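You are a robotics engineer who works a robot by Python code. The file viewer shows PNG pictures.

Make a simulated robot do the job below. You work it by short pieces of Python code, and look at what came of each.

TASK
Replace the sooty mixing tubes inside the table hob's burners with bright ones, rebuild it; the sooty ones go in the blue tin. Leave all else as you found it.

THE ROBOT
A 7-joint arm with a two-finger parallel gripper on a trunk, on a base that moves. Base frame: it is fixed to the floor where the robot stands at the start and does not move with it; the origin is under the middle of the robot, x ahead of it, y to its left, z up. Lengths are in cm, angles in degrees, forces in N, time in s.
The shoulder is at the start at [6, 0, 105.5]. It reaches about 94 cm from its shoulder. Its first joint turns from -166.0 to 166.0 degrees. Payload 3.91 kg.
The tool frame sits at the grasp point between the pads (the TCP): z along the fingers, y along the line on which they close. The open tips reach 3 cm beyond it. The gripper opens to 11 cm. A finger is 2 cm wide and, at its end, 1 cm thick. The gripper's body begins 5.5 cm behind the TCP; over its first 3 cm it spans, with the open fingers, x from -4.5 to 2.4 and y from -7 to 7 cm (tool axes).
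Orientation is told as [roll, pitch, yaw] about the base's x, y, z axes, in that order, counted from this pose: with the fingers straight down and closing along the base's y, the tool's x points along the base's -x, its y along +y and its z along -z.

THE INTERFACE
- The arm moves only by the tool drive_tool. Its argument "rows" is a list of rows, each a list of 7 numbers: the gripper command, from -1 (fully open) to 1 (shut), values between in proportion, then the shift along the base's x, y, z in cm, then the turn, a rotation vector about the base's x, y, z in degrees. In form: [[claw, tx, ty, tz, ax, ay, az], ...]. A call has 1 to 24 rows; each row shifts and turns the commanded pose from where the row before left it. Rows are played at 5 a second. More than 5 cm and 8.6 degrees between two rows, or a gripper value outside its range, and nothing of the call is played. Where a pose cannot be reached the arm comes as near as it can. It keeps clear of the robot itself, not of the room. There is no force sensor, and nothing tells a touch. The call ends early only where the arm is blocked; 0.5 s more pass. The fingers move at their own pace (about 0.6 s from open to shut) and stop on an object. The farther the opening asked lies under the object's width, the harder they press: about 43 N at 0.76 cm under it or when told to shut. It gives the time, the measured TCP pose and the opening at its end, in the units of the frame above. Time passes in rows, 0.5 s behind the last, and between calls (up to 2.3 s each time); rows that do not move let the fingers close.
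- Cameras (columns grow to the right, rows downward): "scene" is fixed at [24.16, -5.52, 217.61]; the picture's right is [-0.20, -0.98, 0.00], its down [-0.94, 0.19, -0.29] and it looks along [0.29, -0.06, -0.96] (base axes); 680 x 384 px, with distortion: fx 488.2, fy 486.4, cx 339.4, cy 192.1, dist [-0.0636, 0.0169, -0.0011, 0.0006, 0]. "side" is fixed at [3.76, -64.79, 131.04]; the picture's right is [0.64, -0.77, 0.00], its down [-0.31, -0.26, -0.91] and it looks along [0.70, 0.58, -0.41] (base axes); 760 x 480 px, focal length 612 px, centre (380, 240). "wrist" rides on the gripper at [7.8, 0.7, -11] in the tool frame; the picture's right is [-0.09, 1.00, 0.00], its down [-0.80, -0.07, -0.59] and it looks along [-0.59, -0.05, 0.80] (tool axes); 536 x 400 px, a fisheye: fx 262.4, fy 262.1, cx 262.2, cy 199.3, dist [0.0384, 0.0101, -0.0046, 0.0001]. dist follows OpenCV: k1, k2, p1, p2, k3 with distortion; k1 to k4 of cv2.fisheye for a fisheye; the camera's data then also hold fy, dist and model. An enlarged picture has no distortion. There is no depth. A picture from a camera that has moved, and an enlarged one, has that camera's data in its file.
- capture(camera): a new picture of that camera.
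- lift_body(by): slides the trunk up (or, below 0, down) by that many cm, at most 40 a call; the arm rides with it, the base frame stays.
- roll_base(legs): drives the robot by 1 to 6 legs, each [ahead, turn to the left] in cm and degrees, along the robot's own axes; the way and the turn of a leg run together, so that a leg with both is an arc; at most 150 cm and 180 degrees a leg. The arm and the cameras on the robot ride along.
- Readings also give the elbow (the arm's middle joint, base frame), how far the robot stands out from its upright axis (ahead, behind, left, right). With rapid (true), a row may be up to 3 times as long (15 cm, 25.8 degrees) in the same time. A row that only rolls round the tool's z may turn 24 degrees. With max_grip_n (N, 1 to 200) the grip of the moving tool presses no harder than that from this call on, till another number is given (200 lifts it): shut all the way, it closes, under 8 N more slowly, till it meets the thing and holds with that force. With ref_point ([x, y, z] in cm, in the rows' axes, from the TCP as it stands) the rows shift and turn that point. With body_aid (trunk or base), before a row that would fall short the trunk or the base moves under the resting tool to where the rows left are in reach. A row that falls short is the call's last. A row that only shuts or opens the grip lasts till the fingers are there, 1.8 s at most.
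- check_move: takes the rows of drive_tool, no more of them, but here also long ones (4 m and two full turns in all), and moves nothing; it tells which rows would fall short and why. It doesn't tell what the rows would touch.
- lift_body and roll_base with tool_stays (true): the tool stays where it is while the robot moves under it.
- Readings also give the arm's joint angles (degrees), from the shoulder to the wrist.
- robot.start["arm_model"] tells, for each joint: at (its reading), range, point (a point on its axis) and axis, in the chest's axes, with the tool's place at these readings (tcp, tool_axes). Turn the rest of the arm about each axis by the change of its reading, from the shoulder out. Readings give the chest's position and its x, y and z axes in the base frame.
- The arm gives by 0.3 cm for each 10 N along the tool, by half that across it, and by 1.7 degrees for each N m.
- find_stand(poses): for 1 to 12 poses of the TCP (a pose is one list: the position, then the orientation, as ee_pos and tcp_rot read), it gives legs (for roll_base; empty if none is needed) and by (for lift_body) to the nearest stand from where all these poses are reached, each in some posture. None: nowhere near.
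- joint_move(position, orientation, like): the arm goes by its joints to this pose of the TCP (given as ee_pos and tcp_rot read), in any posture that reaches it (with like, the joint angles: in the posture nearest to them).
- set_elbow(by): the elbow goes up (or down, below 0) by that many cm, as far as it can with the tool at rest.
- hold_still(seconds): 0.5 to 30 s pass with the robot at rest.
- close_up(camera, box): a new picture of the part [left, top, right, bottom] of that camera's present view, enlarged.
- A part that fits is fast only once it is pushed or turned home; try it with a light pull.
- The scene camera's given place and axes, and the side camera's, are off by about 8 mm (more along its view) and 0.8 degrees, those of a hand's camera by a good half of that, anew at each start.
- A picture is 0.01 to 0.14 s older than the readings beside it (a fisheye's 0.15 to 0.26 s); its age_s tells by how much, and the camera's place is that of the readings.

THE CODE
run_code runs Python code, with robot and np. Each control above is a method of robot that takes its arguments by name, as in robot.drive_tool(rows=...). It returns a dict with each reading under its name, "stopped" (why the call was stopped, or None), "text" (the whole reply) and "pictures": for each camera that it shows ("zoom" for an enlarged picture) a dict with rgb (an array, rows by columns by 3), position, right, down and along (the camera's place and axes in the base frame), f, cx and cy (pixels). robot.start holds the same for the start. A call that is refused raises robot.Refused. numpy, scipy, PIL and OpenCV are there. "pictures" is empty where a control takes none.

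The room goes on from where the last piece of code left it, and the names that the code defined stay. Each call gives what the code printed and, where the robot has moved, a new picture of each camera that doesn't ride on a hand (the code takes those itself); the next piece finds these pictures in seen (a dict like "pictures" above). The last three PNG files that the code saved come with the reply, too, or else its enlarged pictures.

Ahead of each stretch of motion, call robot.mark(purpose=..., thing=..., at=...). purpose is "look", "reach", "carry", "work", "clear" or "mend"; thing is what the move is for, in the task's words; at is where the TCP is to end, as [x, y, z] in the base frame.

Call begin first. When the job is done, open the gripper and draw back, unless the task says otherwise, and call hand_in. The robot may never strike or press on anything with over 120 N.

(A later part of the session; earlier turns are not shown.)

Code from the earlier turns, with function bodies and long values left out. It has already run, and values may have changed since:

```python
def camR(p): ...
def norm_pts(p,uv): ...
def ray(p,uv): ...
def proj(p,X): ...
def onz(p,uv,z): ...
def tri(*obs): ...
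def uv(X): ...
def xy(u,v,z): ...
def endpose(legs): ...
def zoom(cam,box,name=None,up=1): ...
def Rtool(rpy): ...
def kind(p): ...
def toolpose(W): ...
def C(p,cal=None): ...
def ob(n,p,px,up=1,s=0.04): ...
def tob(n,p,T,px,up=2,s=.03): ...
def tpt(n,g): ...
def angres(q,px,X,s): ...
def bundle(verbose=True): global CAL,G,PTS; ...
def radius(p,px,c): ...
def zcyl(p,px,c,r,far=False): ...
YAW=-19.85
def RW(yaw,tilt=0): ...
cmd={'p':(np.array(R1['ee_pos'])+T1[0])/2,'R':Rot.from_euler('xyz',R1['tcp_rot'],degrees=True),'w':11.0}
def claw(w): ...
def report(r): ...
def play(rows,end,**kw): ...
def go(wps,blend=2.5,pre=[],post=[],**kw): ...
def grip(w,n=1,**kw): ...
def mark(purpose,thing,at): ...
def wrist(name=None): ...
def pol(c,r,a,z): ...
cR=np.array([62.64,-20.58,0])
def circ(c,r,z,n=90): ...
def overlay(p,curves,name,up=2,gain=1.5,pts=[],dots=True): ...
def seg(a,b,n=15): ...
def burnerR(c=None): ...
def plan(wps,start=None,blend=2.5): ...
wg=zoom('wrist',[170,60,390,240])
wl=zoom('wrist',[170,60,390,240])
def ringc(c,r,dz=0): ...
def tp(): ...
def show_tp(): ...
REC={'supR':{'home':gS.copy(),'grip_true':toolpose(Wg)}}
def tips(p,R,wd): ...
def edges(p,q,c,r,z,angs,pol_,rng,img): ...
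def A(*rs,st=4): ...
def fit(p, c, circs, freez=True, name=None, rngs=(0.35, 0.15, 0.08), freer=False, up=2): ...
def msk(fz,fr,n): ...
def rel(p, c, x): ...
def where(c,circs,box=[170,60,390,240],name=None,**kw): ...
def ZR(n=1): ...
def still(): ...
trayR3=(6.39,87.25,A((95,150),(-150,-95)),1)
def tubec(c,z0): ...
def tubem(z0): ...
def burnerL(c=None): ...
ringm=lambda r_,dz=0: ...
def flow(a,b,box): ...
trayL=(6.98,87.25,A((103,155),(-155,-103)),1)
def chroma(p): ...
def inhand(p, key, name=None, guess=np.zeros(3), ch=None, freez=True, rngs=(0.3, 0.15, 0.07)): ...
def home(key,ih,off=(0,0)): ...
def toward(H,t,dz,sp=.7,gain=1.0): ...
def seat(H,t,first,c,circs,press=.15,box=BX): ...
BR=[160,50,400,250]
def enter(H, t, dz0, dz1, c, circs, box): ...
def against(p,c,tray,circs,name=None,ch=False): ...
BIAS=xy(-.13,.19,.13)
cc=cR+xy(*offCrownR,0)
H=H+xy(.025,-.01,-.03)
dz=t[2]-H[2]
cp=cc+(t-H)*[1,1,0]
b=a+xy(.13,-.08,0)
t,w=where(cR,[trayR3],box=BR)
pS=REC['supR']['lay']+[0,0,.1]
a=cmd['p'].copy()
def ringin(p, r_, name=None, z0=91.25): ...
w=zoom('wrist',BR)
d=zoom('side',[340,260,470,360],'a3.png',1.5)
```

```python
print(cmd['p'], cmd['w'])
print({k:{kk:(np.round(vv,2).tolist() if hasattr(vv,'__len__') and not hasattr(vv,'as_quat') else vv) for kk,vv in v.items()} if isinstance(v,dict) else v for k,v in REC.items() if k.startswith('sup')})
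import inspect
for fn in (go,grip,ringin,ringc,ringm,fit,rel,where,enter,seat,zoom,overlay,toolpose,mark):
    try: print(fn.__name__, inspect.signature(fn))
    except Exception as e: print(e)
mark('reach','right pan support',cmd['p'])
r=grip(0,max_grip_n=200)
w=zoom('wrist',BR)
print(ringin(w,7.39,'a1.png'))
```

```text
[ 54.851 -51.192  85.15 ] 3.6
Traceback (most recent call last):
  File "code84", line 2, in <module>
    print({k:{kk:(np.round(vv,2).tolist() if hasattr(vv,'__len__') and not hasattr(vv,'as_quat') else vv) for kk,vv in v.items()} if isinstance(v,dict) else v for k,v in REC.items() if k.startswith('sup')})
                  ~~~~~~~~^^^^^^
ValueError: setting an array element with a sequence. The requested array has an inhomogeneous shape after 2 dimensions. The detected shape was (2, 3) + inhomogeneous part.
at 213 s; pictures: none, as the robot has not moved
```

```python
print(REC['supR']); print(REC['supL'])
mark('reach','right pan support',cmd['p'])
r=grip(0,max_grip_n=200)
w=zoom('wrist',BR)
print(ringin(w,7.39,'a1.png'))
```

```text
{'home': array([ 56.847, -23.3  ,  91.3  ]), 'grip_true': (array([ 56.799, -23.301,  91.178]), array([[-0.906, -0.424,  0.002],
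       [-0.424,  0.906,  0.   ],
       [-0.002, -0.   , -1.   ]])), 'lay': array([ 54.851, -51.192,  85.05 ]), 'lay_true': (array([ 54.73 , -51.111,  85.254]), Rotation.from_matrix(array([[ 0.905, -0.425, -0.004],
                            [ 0.425,  0.905, -0.001],
                            [ 0.004, -0.001,  1.   ]])))}
{'home': array([63.895, -3.078, 91.3  ]), 'true': array([63.865, -2.905, 91.258]), 'pic': {'position': array([ 56.6 ,  -5.7 , 102.41]), 'right': array([-0.344,  0.939,  0.002]), 'down': array([0.754, 0.275, 0.596]), 'along': array([ 0.559,  0.206, -0.803]), 'f': 490.3, 'cx': 222.2, 'cy': 385.6, 'age_s': 0.187, 'rgb': array([[[163, 144, 116],
        [165, 147, 118],
        [165, 147, 118],
        ...,
        [ 83,  66,  51],
        [ 84,  67,  52],
        [ 83,  66,  51]],

       [[167, 149, 120],
        [167, 150, 121],
        [167, 150, 120],
        ...,
        [ 83,  67,  51],
        [ 84,  67,  51],
        [ 84,  67,  51]],

       [[168, 150, 121],
        [167, 151, 121],
        [168, 151, 122],
        ...,
        [ 84,  68,  52],
        [ 86,  70,  53],
        [ 86,  69,  53]],

       ...,

       [[ 51,  51,  49],
        [ 53,  52,  50],
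        [ 52,  52,  49],
        ...,
        [ 25,  30,  28],
        [ 25,  29,  28],
        [ 25,  30,  29]],

       [[ 52,  52,  49],
        [ 52,  51,  49],
        [ 54,  54,  51],
        ...,
        [ 26,  29,  28],
        [ 24,  27,  26],
        [ 26,  29,  28]],

       [[ 55,  55,  52],
        [ 56,  56,  53],
        [ 57,  57,  53],
        ...,
        [ 30,  32,  31],
        [ 30,  32,  30],
        [ 28,  30,  28]]], shape=(536, 536, 3), dtype=uint8)}, 'lay': array([70.085, 29.952, 85.25 ]), 'laypic': {'position': array([62.61, 27.29, 96.5 ]), 'right': array([-0.342,  0.94 ,  0.005]), 'down': array([0.759, 0.273, 0.591]), 'along': array([ 0.554,  0.206, -0.807]), 'f': 490.3, 'cx': 222.2, 'cy': 385.6, 'age_s': 0.162, 'rgb': array([[[116,  90,  58],
        [115,  90,  57],
        [115,  89,  57],
        ...,
        [ 97,  86,  73],
        [ 98,  87,  74],
        [ 97,  86,  73]],

       [[116,  89,  58],
        [115,  89,  57],
        [114,  88,  56],
        ...,
        [ 98,  87,  75],
        [ 97,  87,  75],
        [ 97,  87,  74]],

       [[116,  88,  58],
        [116,  90,  58],
        [115,  90,  57],
        ...,
        [ 98,  87,  75],
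        [ 97,  86,  74],
        [ 96,  86,  74]],

       ...,

       [[ 51,  52,  49],
        [ 51,  53,  50],
        [ 51,  53,  50],
        ...,
        [ 39,  43,  40],
        [ 38,  42,  39],
        [ 38,  42,  39]],

       [[ 51,  52,  50],
        [ 51,  52,  50],
        [ 53,  54,  52],
        ...,
        [ 39,  43,  40],
        [ 40,  44,  41],
        [ 40,  44,  40]],

       [[ 56,  56,  54],
        [ 56,  57,  54],
        [ 57,  59,  55],
        ...,
        [ 43,  47,  44],
        [ 44,  48,  44],
        [ 44,  48,  45]]], shape=(536, 536, 3), dtype=uint8)}}
<lambda> (r_, dz=0)
t 214.1 pos [54.78, -51.31, 85.21] rot [0.1, 0.0, 25.2] w 0.78 err [-0.07 -0.12  0.06] [0.09 0.04 0.05] q [43.1, 48.0, -5.0, 87.7, 5.2, 44.6, -96.0] chest z 105.56 
(array([4.519, 4.536, 0.058]), np.float64(0.005))
at 214 s; pictures: scene, side, a1.png
```

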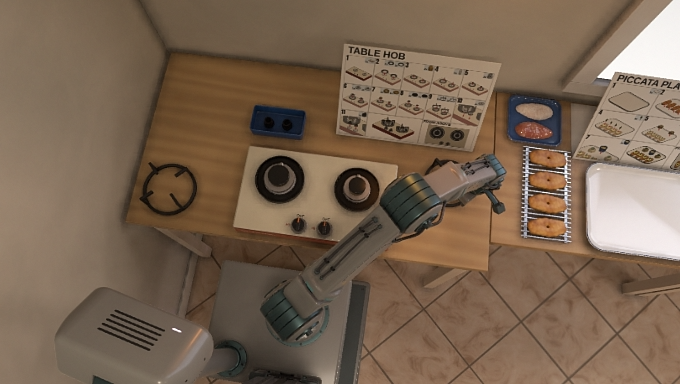

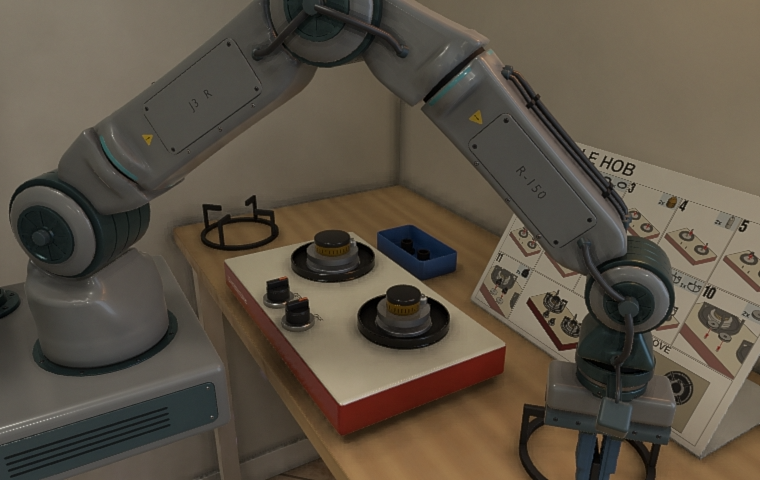

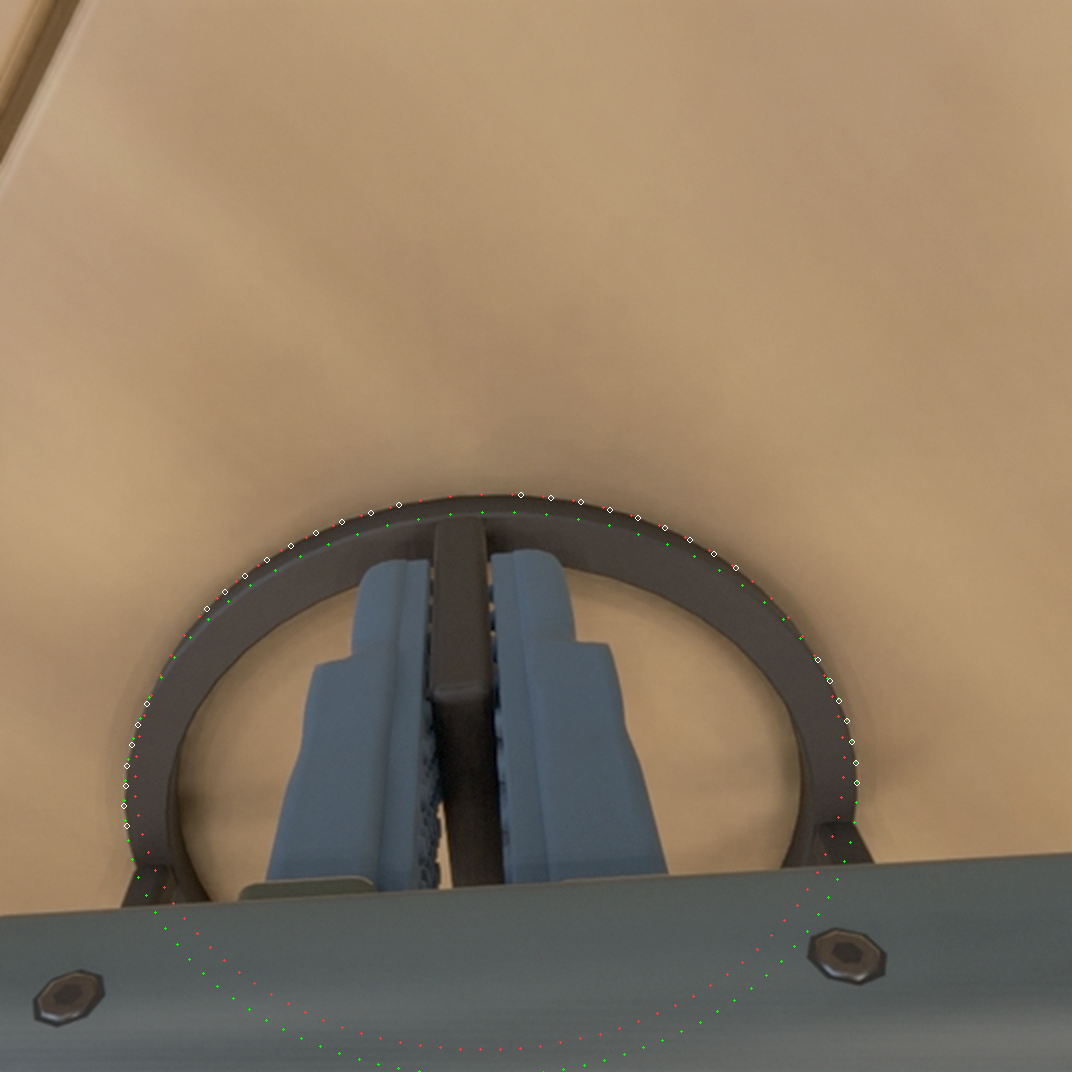

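```python
off=np.array([4.519,4.536,0.058])
u0,v0=uv(np.array([cR[0],cR[1],0]))[:2]
T=xy(u0-off[0],v0-off[1],91.25-off[2]); print('true target',T, 'home cmd',REC['supR']['home'], 'BIAS',BIAS)
H=REC['supR']['home']+ (T-REC['supR']['grip_true'][0])*np.array([1,1,0]); H[2]=T[2]-0.05
print(H)
p0=cmd['p'].copy()
mark('carry','right pan support',H)
r=go([(p0+[0,0,1.0],None,None,1.0),(np.array([p0[0],p0[1],99.0]),None,None,3.5),(np.array([H[0],H[1],99.0]),None,None,4.0),(H+[0,0,4.0],None,None,2.0),(H+[0,0,2.1],None,None,1.0)],blend=3.0)
still()
w=zoom('wrist',BR); o=ringin(w,7.39,'a1.png'); print(o)
s=zoom('side',[340,240,470,360]); overlay(s,ringc(cR,7.39,2.1),'a2.png',2)
```

```text
true target [ 56.849 -23.312  91.192] home cmd [ 56.847 -23.3    91.3  ] BIAS [-0.058  0.223  0.13 ]
[ 56.897 -23.311  91.142]
t 218.1 pos [56.83, -23.2, 93.48] rot [0.3, 0.2, 25.0] w 0.8 err [-0.07  0.11  0.24] [ 0.19  0.31 -0.15] q [23.1, 14.6, -2.3, 132.7, 0.9, 33.1, -71.9] chest z 105.54 
(array([4.507, 4.55 , 0.04 ]), np.float64(0.006))
at 219 s; pictures: scene, side, a1.png, a2.png
```

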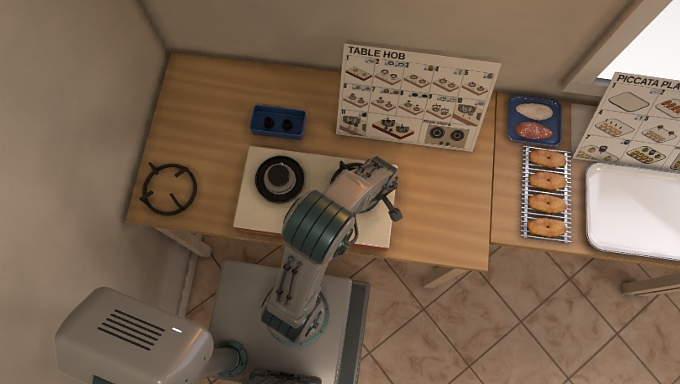

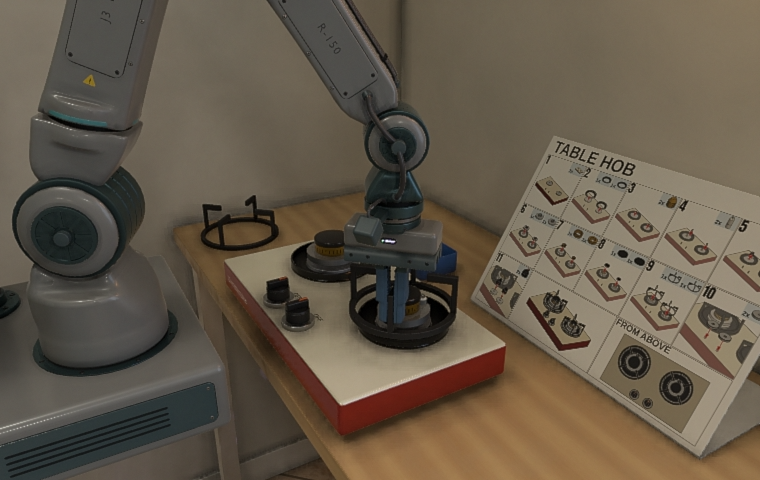

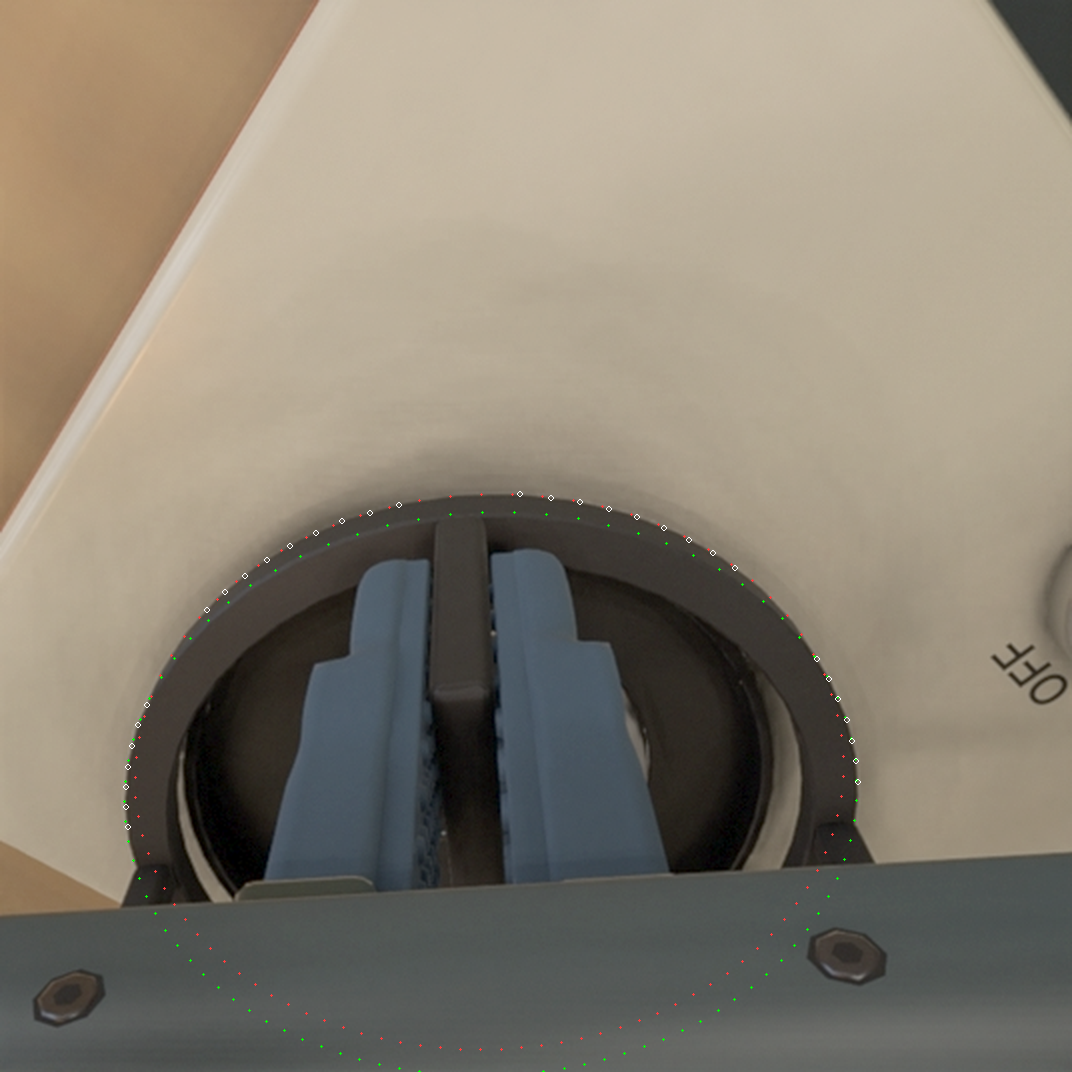

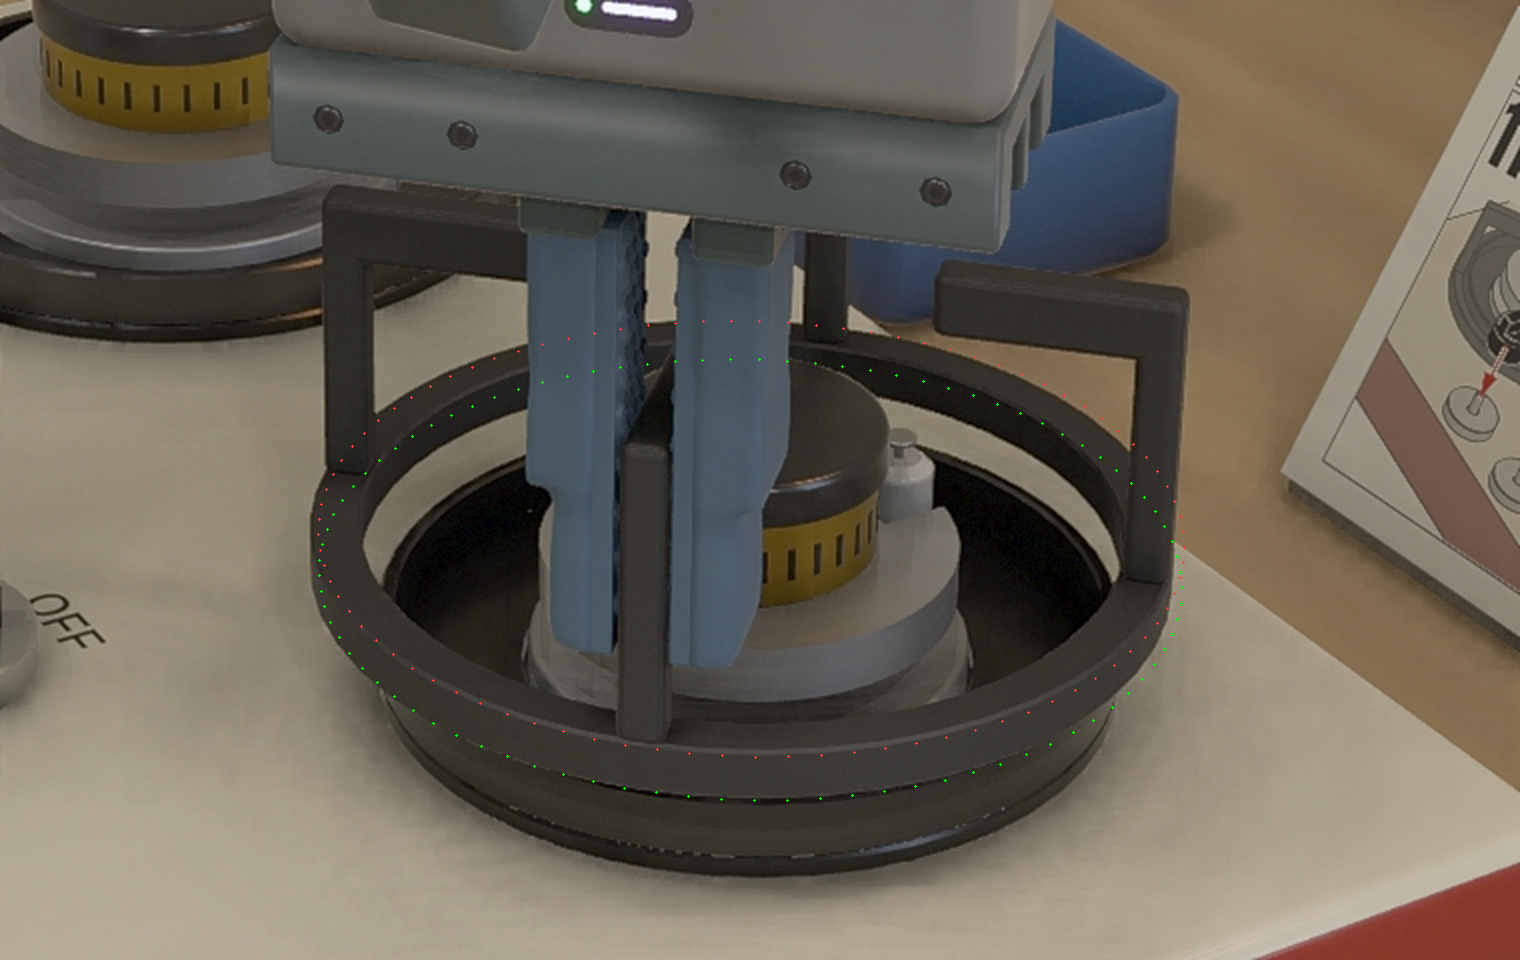

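```python
print(trayR3); print(trayL)
import inspect
print(fit.__doc__, ringm(7.39))
try:
    f1=fit(w,cR,[(6.39,87.25,A((135,160),(292,315)),1)],freez=False,name='a1.png'); print('wrist tray',f1)
except Exception as e: print('e',e)
try:
    f2=fit(s,cR,ringm(7.39,2.2),freez=True,name='a2.png'); print('side ring',f2)
except Exception as e: print('e',e)
print(toolpose(w))
```

```text
(6.39, 87.25, array([  95.,   99.,  103.,  107.,  111.,  115.,  119.,  123.,  127.,  131.,  135.,  139.,  143.,  147., -150., -146., -142., -138., -134., -130., -126.,
       -122., -118., -114., -110., -106., -102.,  -98.]), 1)
(6.98, 87.25, array([ 103.,  107.,  111.,  115.,  119.,  123.,  127.,  131.,  135.,  139.,  143.,  147.,  151.,  155., -155., -151., -147., -143., -139., -135., -131.,
       -127., -123., -119., -115., -111., -107., -103.]), 1)
None [(7.39, 85.8, array([185., 189., 193., 197., 201., 205., 209., 213., 217., 233., 237., 241., 245., 249., 253., 257., 261., 265.]), 1), (7.39, 86.6, array([145., 149., 153., 157., 161., 165., 169., 280., 284., 288., 292., 296., 300., 304.]), 1)]
wrist tray (array([0.177, 0.063, 0.   , 0.   ]), np.float64(0.00945478310697747))
side ring (array([ 0.198,  0.392, -0.249,  0.   ,  0.   ]), np.float64(0.005116862725711347))
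(array([ 56.911, -23.121,  93.365]), array([[-0.905, -0.425, -0.004],
       [-0.425,  0.905,  0.004],
       [ 0.002,  0.005, -1.   ]]))
at 219 s; pictures: a1.png, a2.png
```

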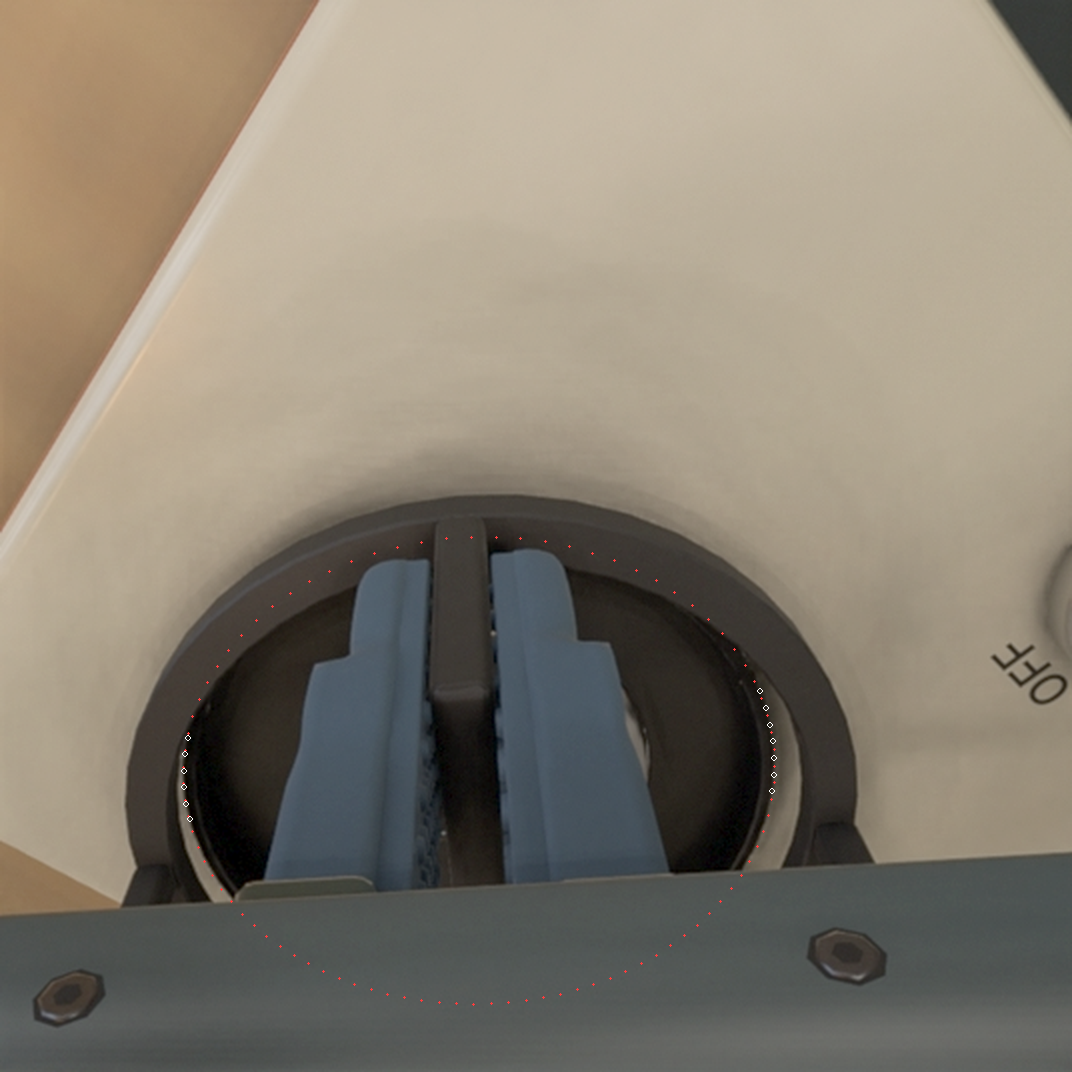

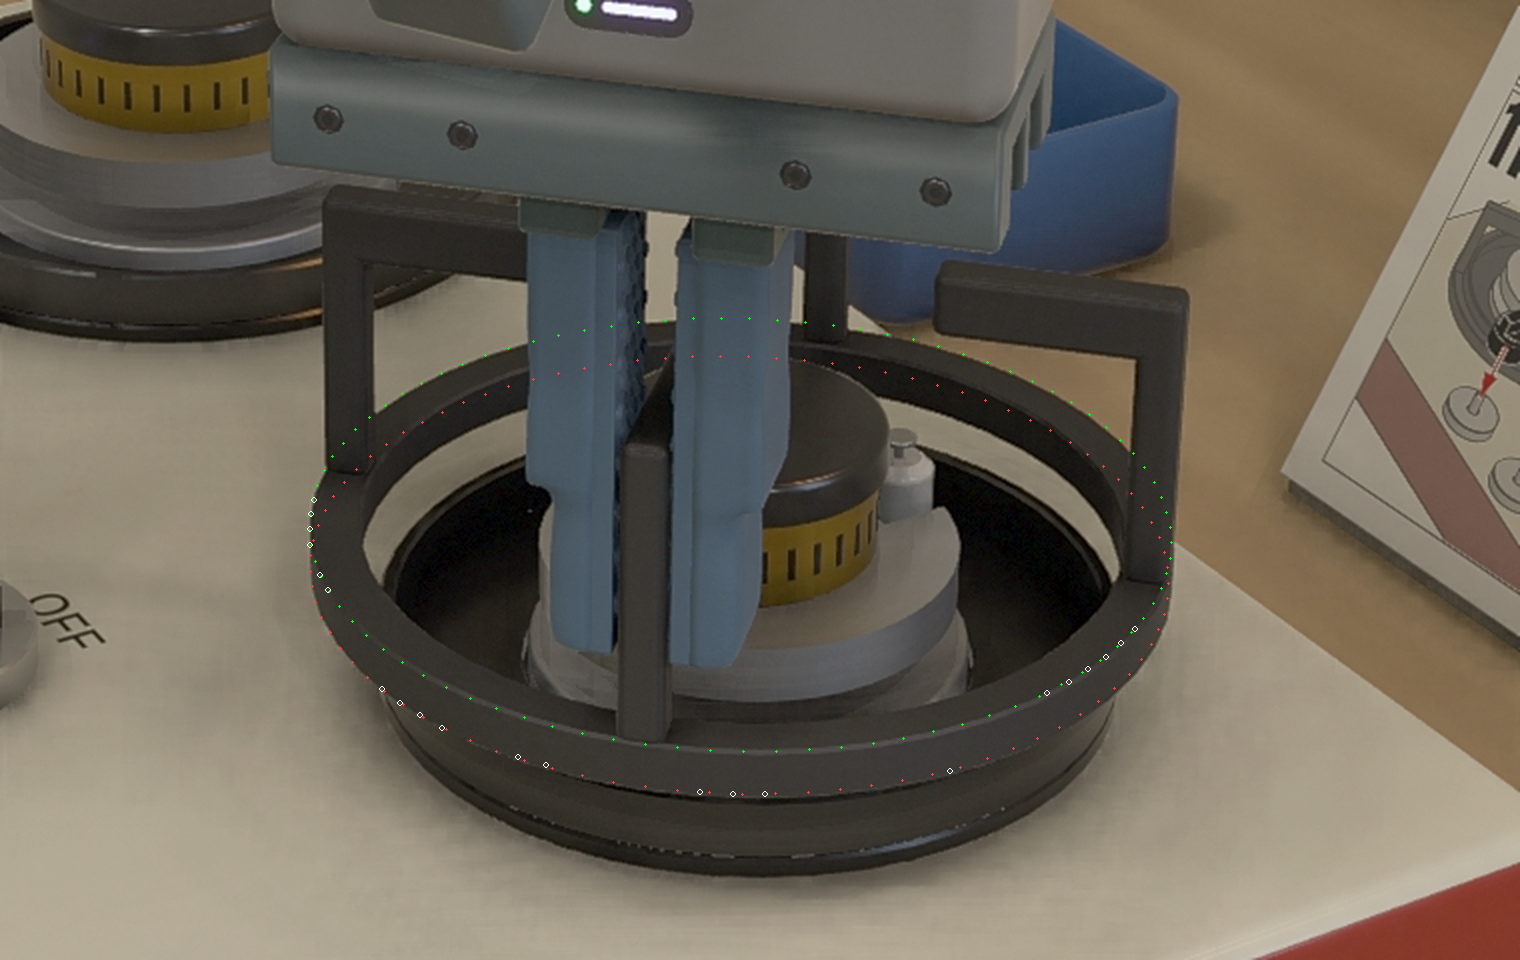

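```python
import dis
print('tray rel tool',rel(w,cR,f1[0]))
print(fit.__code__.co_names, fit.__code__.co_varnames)
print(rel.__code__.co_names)
dis.dis(rel)
for z in (87.25,):
    ff=fit(w,cR,[(6.39,z,A((130,162),(285,320)),1)],freez=True); print(ff, rel(w,cR,ff[0]))
ff=fit(s,cR,ringm(7.39,2.2),freez=False); print(ff)
ff=fit(s,cR,ringm(7.39,2.1),freez=False); print(ff)
ff=fit(s,cR,[(6.39,85.8,A((170,280)),1)],freez=False,name='a2.png'); print(ff)
```

```text
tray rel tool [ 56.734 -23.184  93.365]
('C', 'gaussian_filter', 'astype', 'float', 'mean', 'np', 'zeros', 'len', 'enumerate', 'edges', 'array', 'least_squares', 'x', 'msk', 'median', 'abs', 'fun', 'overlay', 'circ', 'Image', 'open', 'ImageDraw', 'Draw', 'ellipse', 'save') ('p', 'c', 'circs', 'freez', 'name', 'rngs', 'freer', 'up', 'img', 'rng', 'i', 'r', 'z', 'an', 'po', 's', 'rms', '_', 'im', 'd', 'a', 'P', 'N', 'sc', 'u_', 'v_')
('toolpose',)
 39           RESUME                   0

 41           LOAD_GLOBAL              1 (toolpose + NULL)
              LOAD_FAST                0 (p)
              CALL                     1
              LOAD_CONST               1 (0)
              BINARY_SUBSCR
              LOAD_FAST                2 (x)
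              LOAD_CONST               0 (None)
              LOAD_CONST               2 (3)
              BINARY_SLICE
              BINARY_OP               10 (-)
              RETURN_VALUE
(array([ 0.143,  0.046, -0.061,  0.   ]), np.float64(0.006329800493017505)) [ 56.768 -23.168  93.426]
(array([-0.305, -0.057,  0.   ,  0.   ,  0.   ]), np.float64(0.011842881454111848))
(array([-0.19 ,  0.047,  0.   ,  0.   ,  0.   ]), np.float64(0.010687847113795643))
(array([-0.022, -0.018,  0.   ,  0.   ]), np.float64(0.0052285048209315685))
at 219 s; pictures: a2.png
```

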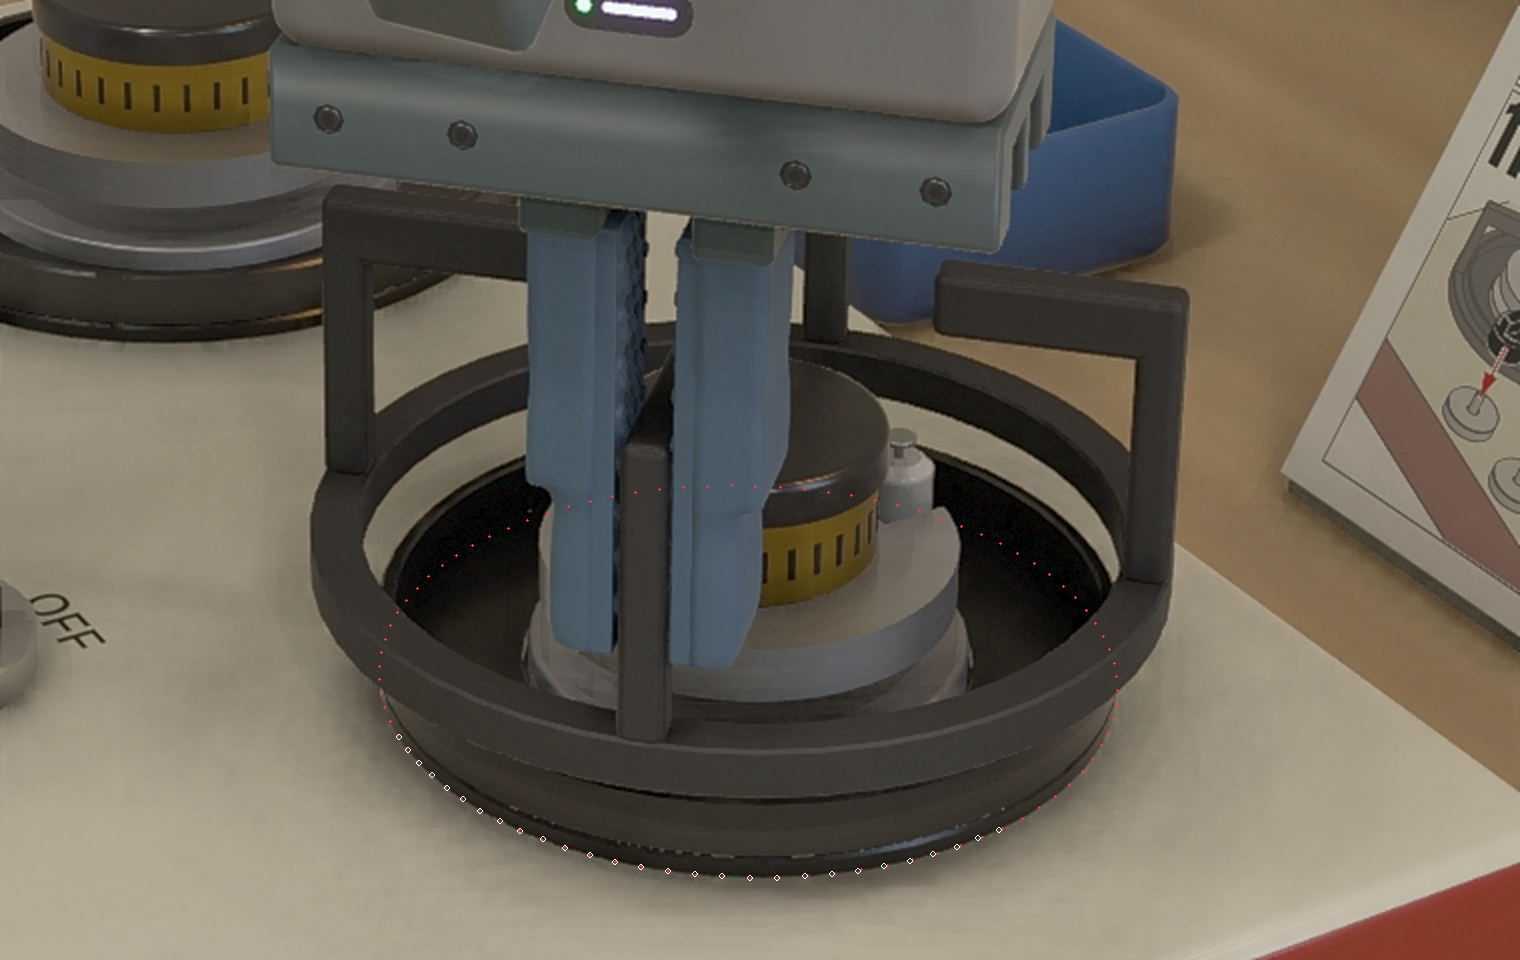

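```python
H=H+np.array([0.10,-0.12,0]); H[2]=91.03
mark('carry','right pan support',H)
r=go([(H+[0,0,1.8],None,None,0.4),(H+[0,0,1.1],None,None,0.35)],blend=0.1)
w=zoom('wrist',BR); o=ringin(w,7.39); print(o)
ff=fit(w,cR,[(6.39,87.25,A((135,160),(292,315)),1)],freez=False,name='a1.png'); print(ff, rel(w,cR,ff[0]))
s=zoom('side',[340,240,470,360]); overlay(s,ringc(cR,7.39,1.1),'a2.png',2)
```

```text
t 219.6 pos [56.85, -23.33, 92.82] rot [0.1, 0.0, 25.0] w 0.8 err [-0.15  0.1   0.69] [ 0.09  0.04 -0.15] q [23.4, 15.8, -2.2, 132.4, 1.2, 32.0, -72.4] chest z 105.57 
(array([4.503, 4.555, 0.04 ]), np.float64(0.007))
(array([0.022, 0.044, 0.   , 0.   ]), np.float64(0.0210741661457336)) [ 56.847 -23.433  92.645]
at 220 s; pictures: scene, side, a1.png, a2.png
```

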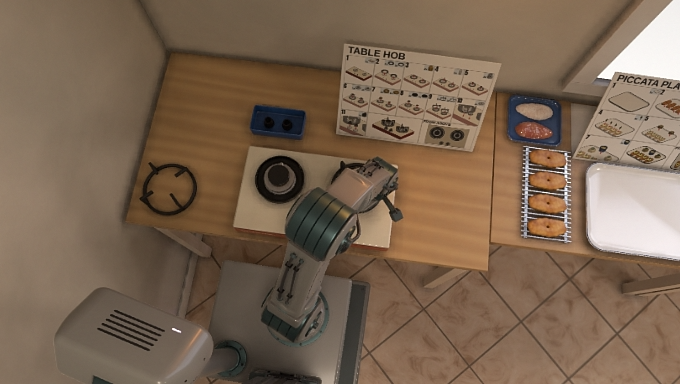

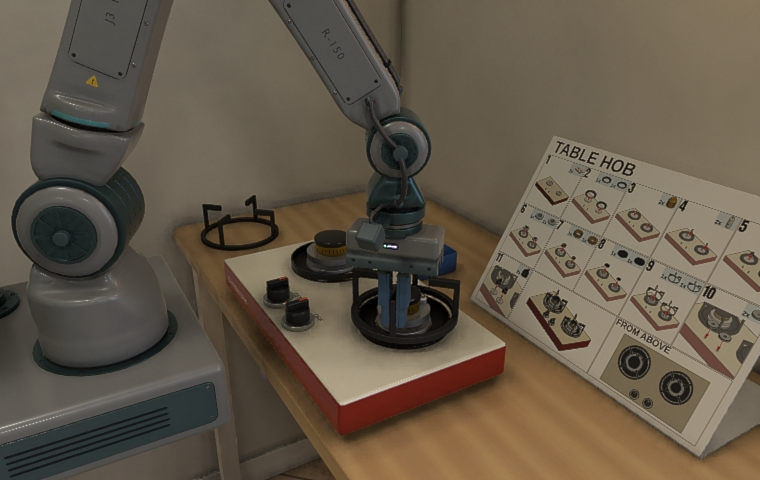

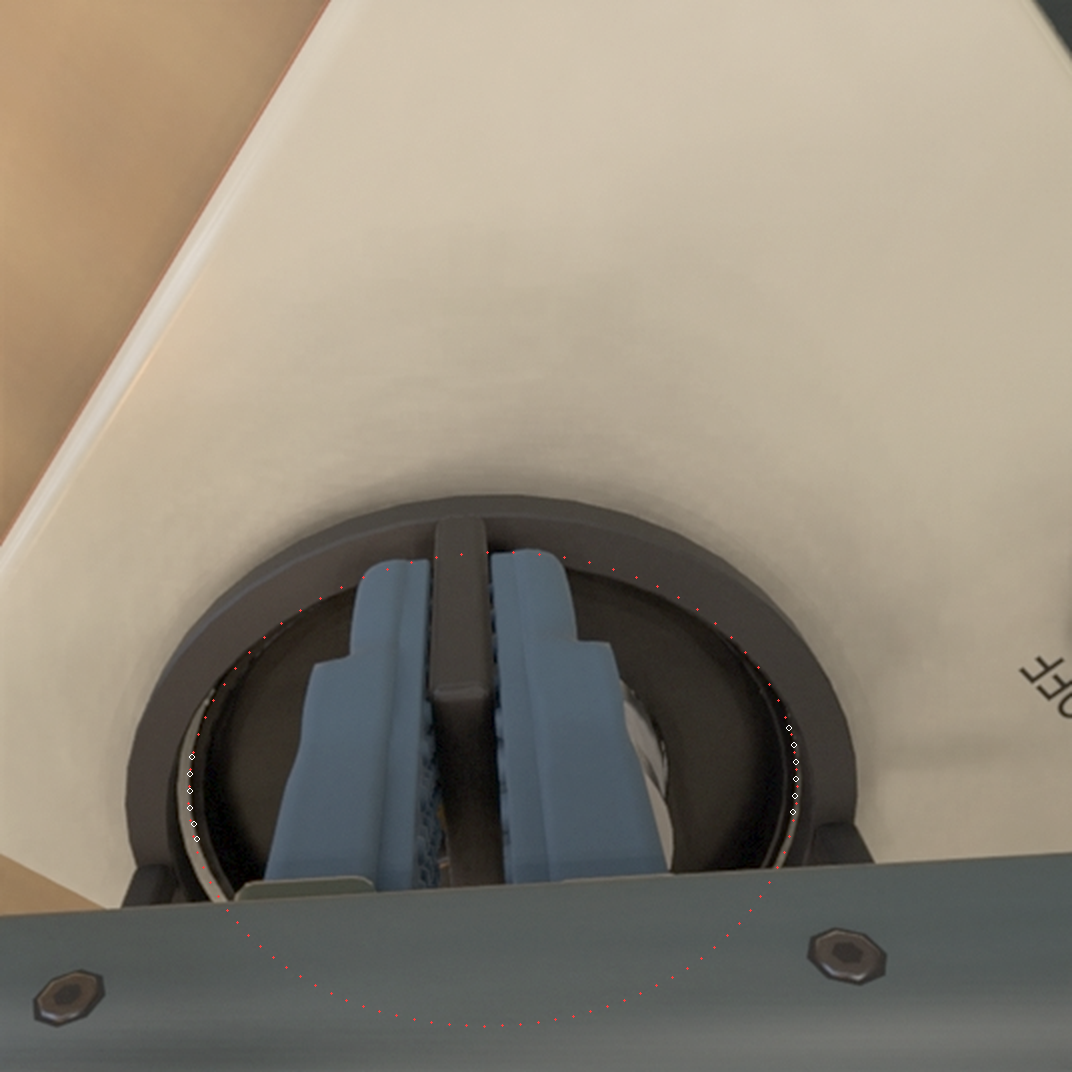

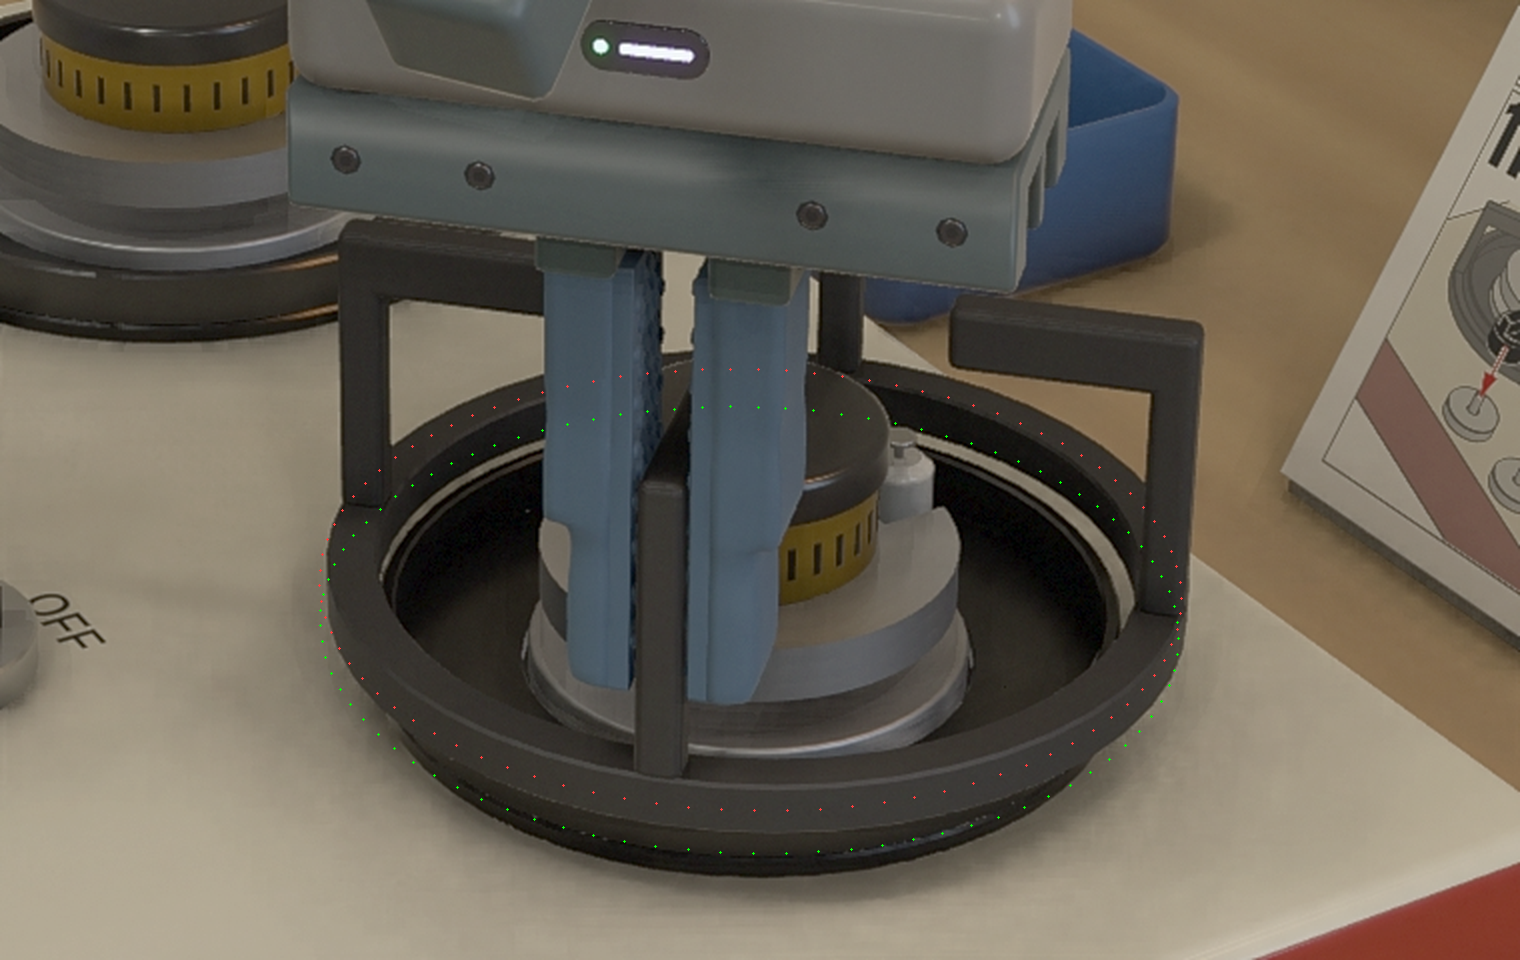

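```python
s=zoom('side',[340,240,470,360]); w=zoom('wrist',BR)
m=lambda dz:[(7.39,85.8+dz,A((165,195),(262,295)),1),(7.39,86.6+dz,A((20,45),(95,125),(145,160)),1)]
for dz in (1.45,1.5):
    print(fit(s,cR,m(dz),freez=False,name='a2.png'))
print(fit(s,cR,m(1.45),freez=True))
for fz in (False,True):
    ff=fit(w,cR,[(6.39,87.25,A((130,160),(285,318)),1)],freez=fz,rngs=(0.12,0.08,0.06)); print(ff, rel(w,cR,ff[0]))
print(toolpose(w))
```

```text
(array([ 0.153, -0.026,  0.   ,  0.   ,  0.   ]), np.float64(0.008144639769301373))
(array([ 0.09 , -0.087,  0.   ,  0.   ,  0.   ]), np.float64(0.008351671649166389))
(array([ 0.171, -0.011, -0.014,  0.   ,  0.   ]), np.float64(0.0070460839470800575))
(array([-0.026, -0.007,  0.   ,  0.   ]), np.float64(0.02850015044964847)) [ 56.895 -23.382  92.645]
(array([-0.112, -0.013, -0.166,  0.   ]), np.float64(0.0076472762012142)) [ 56.982 -23.376  92.81 ]
(array([ 56.869, -23.389,  92.645]), array([[-0.905, -0.426, -0.004],
       [-0.426,  0.905,  0.003],
       [ 0.002,  0.005, -1.   ]]))
at 220 s; pictures: a2.png
```

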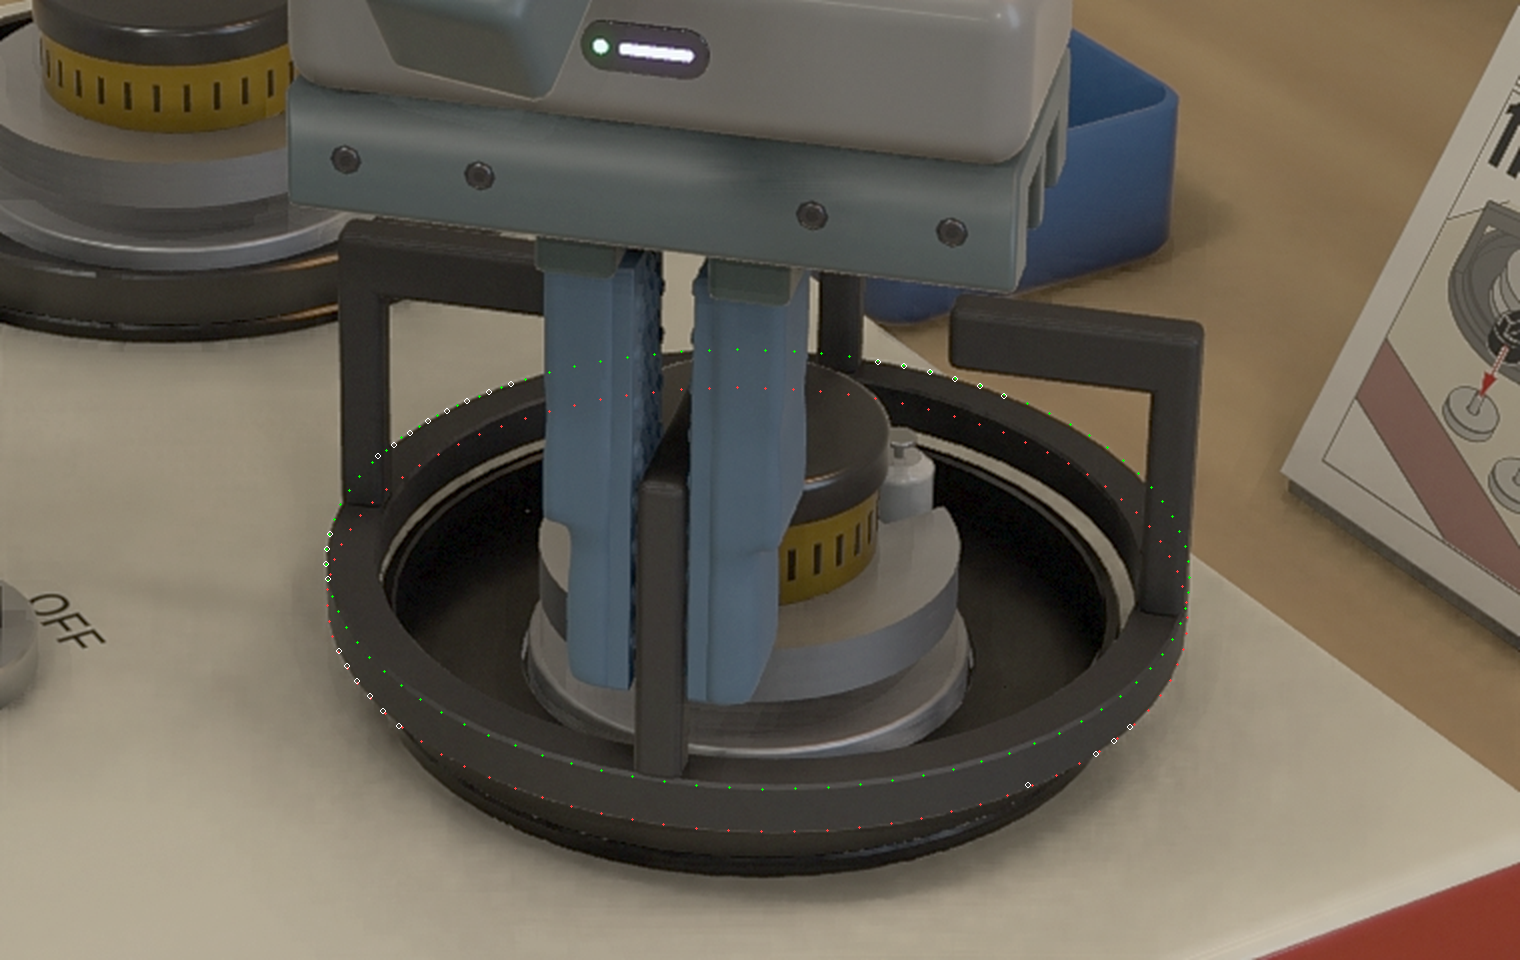

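```python
mark('mend','right pan support',H+[-0.16,0.02,0])
a=cmd['p'].copy(); H=H+np.array([-0.16,0.02,0])
r=go([(np.array([a[0]-0.05,a[1],92.62]),None,None,0.5),(np.array([H[0],H[1],92.62]),None,None,0.11),(H+[0,0,1.15],None,None,0.22)],blend=0.02)
w=zoom('wrist',BR); s=zoom('side',[340,240,470,360])
print(toolpose(w)[0])
print(fit(s,cR,m(1.2),freez=True,name='a2.png'))
```

```text
t 221.1 pos [56.75, -23.2, 92.43] rot [0.2, 0.2, 25.1] w 0.8 err [-0.09  0.21  0.25] [ 0.1   0.27 -0.05] q [23.2, 16.0, -2.2, 133.0, 1.0, 31.3, -72.0] chest z 105.54 
[ 56.785 -23.208  92.267]
(array([ 0.351,  0.425, -0.402,  0.   ,  0.   ]), np.float64(0.007163560393663036))
at 221 s; pictures: scene, side, a2.png
```

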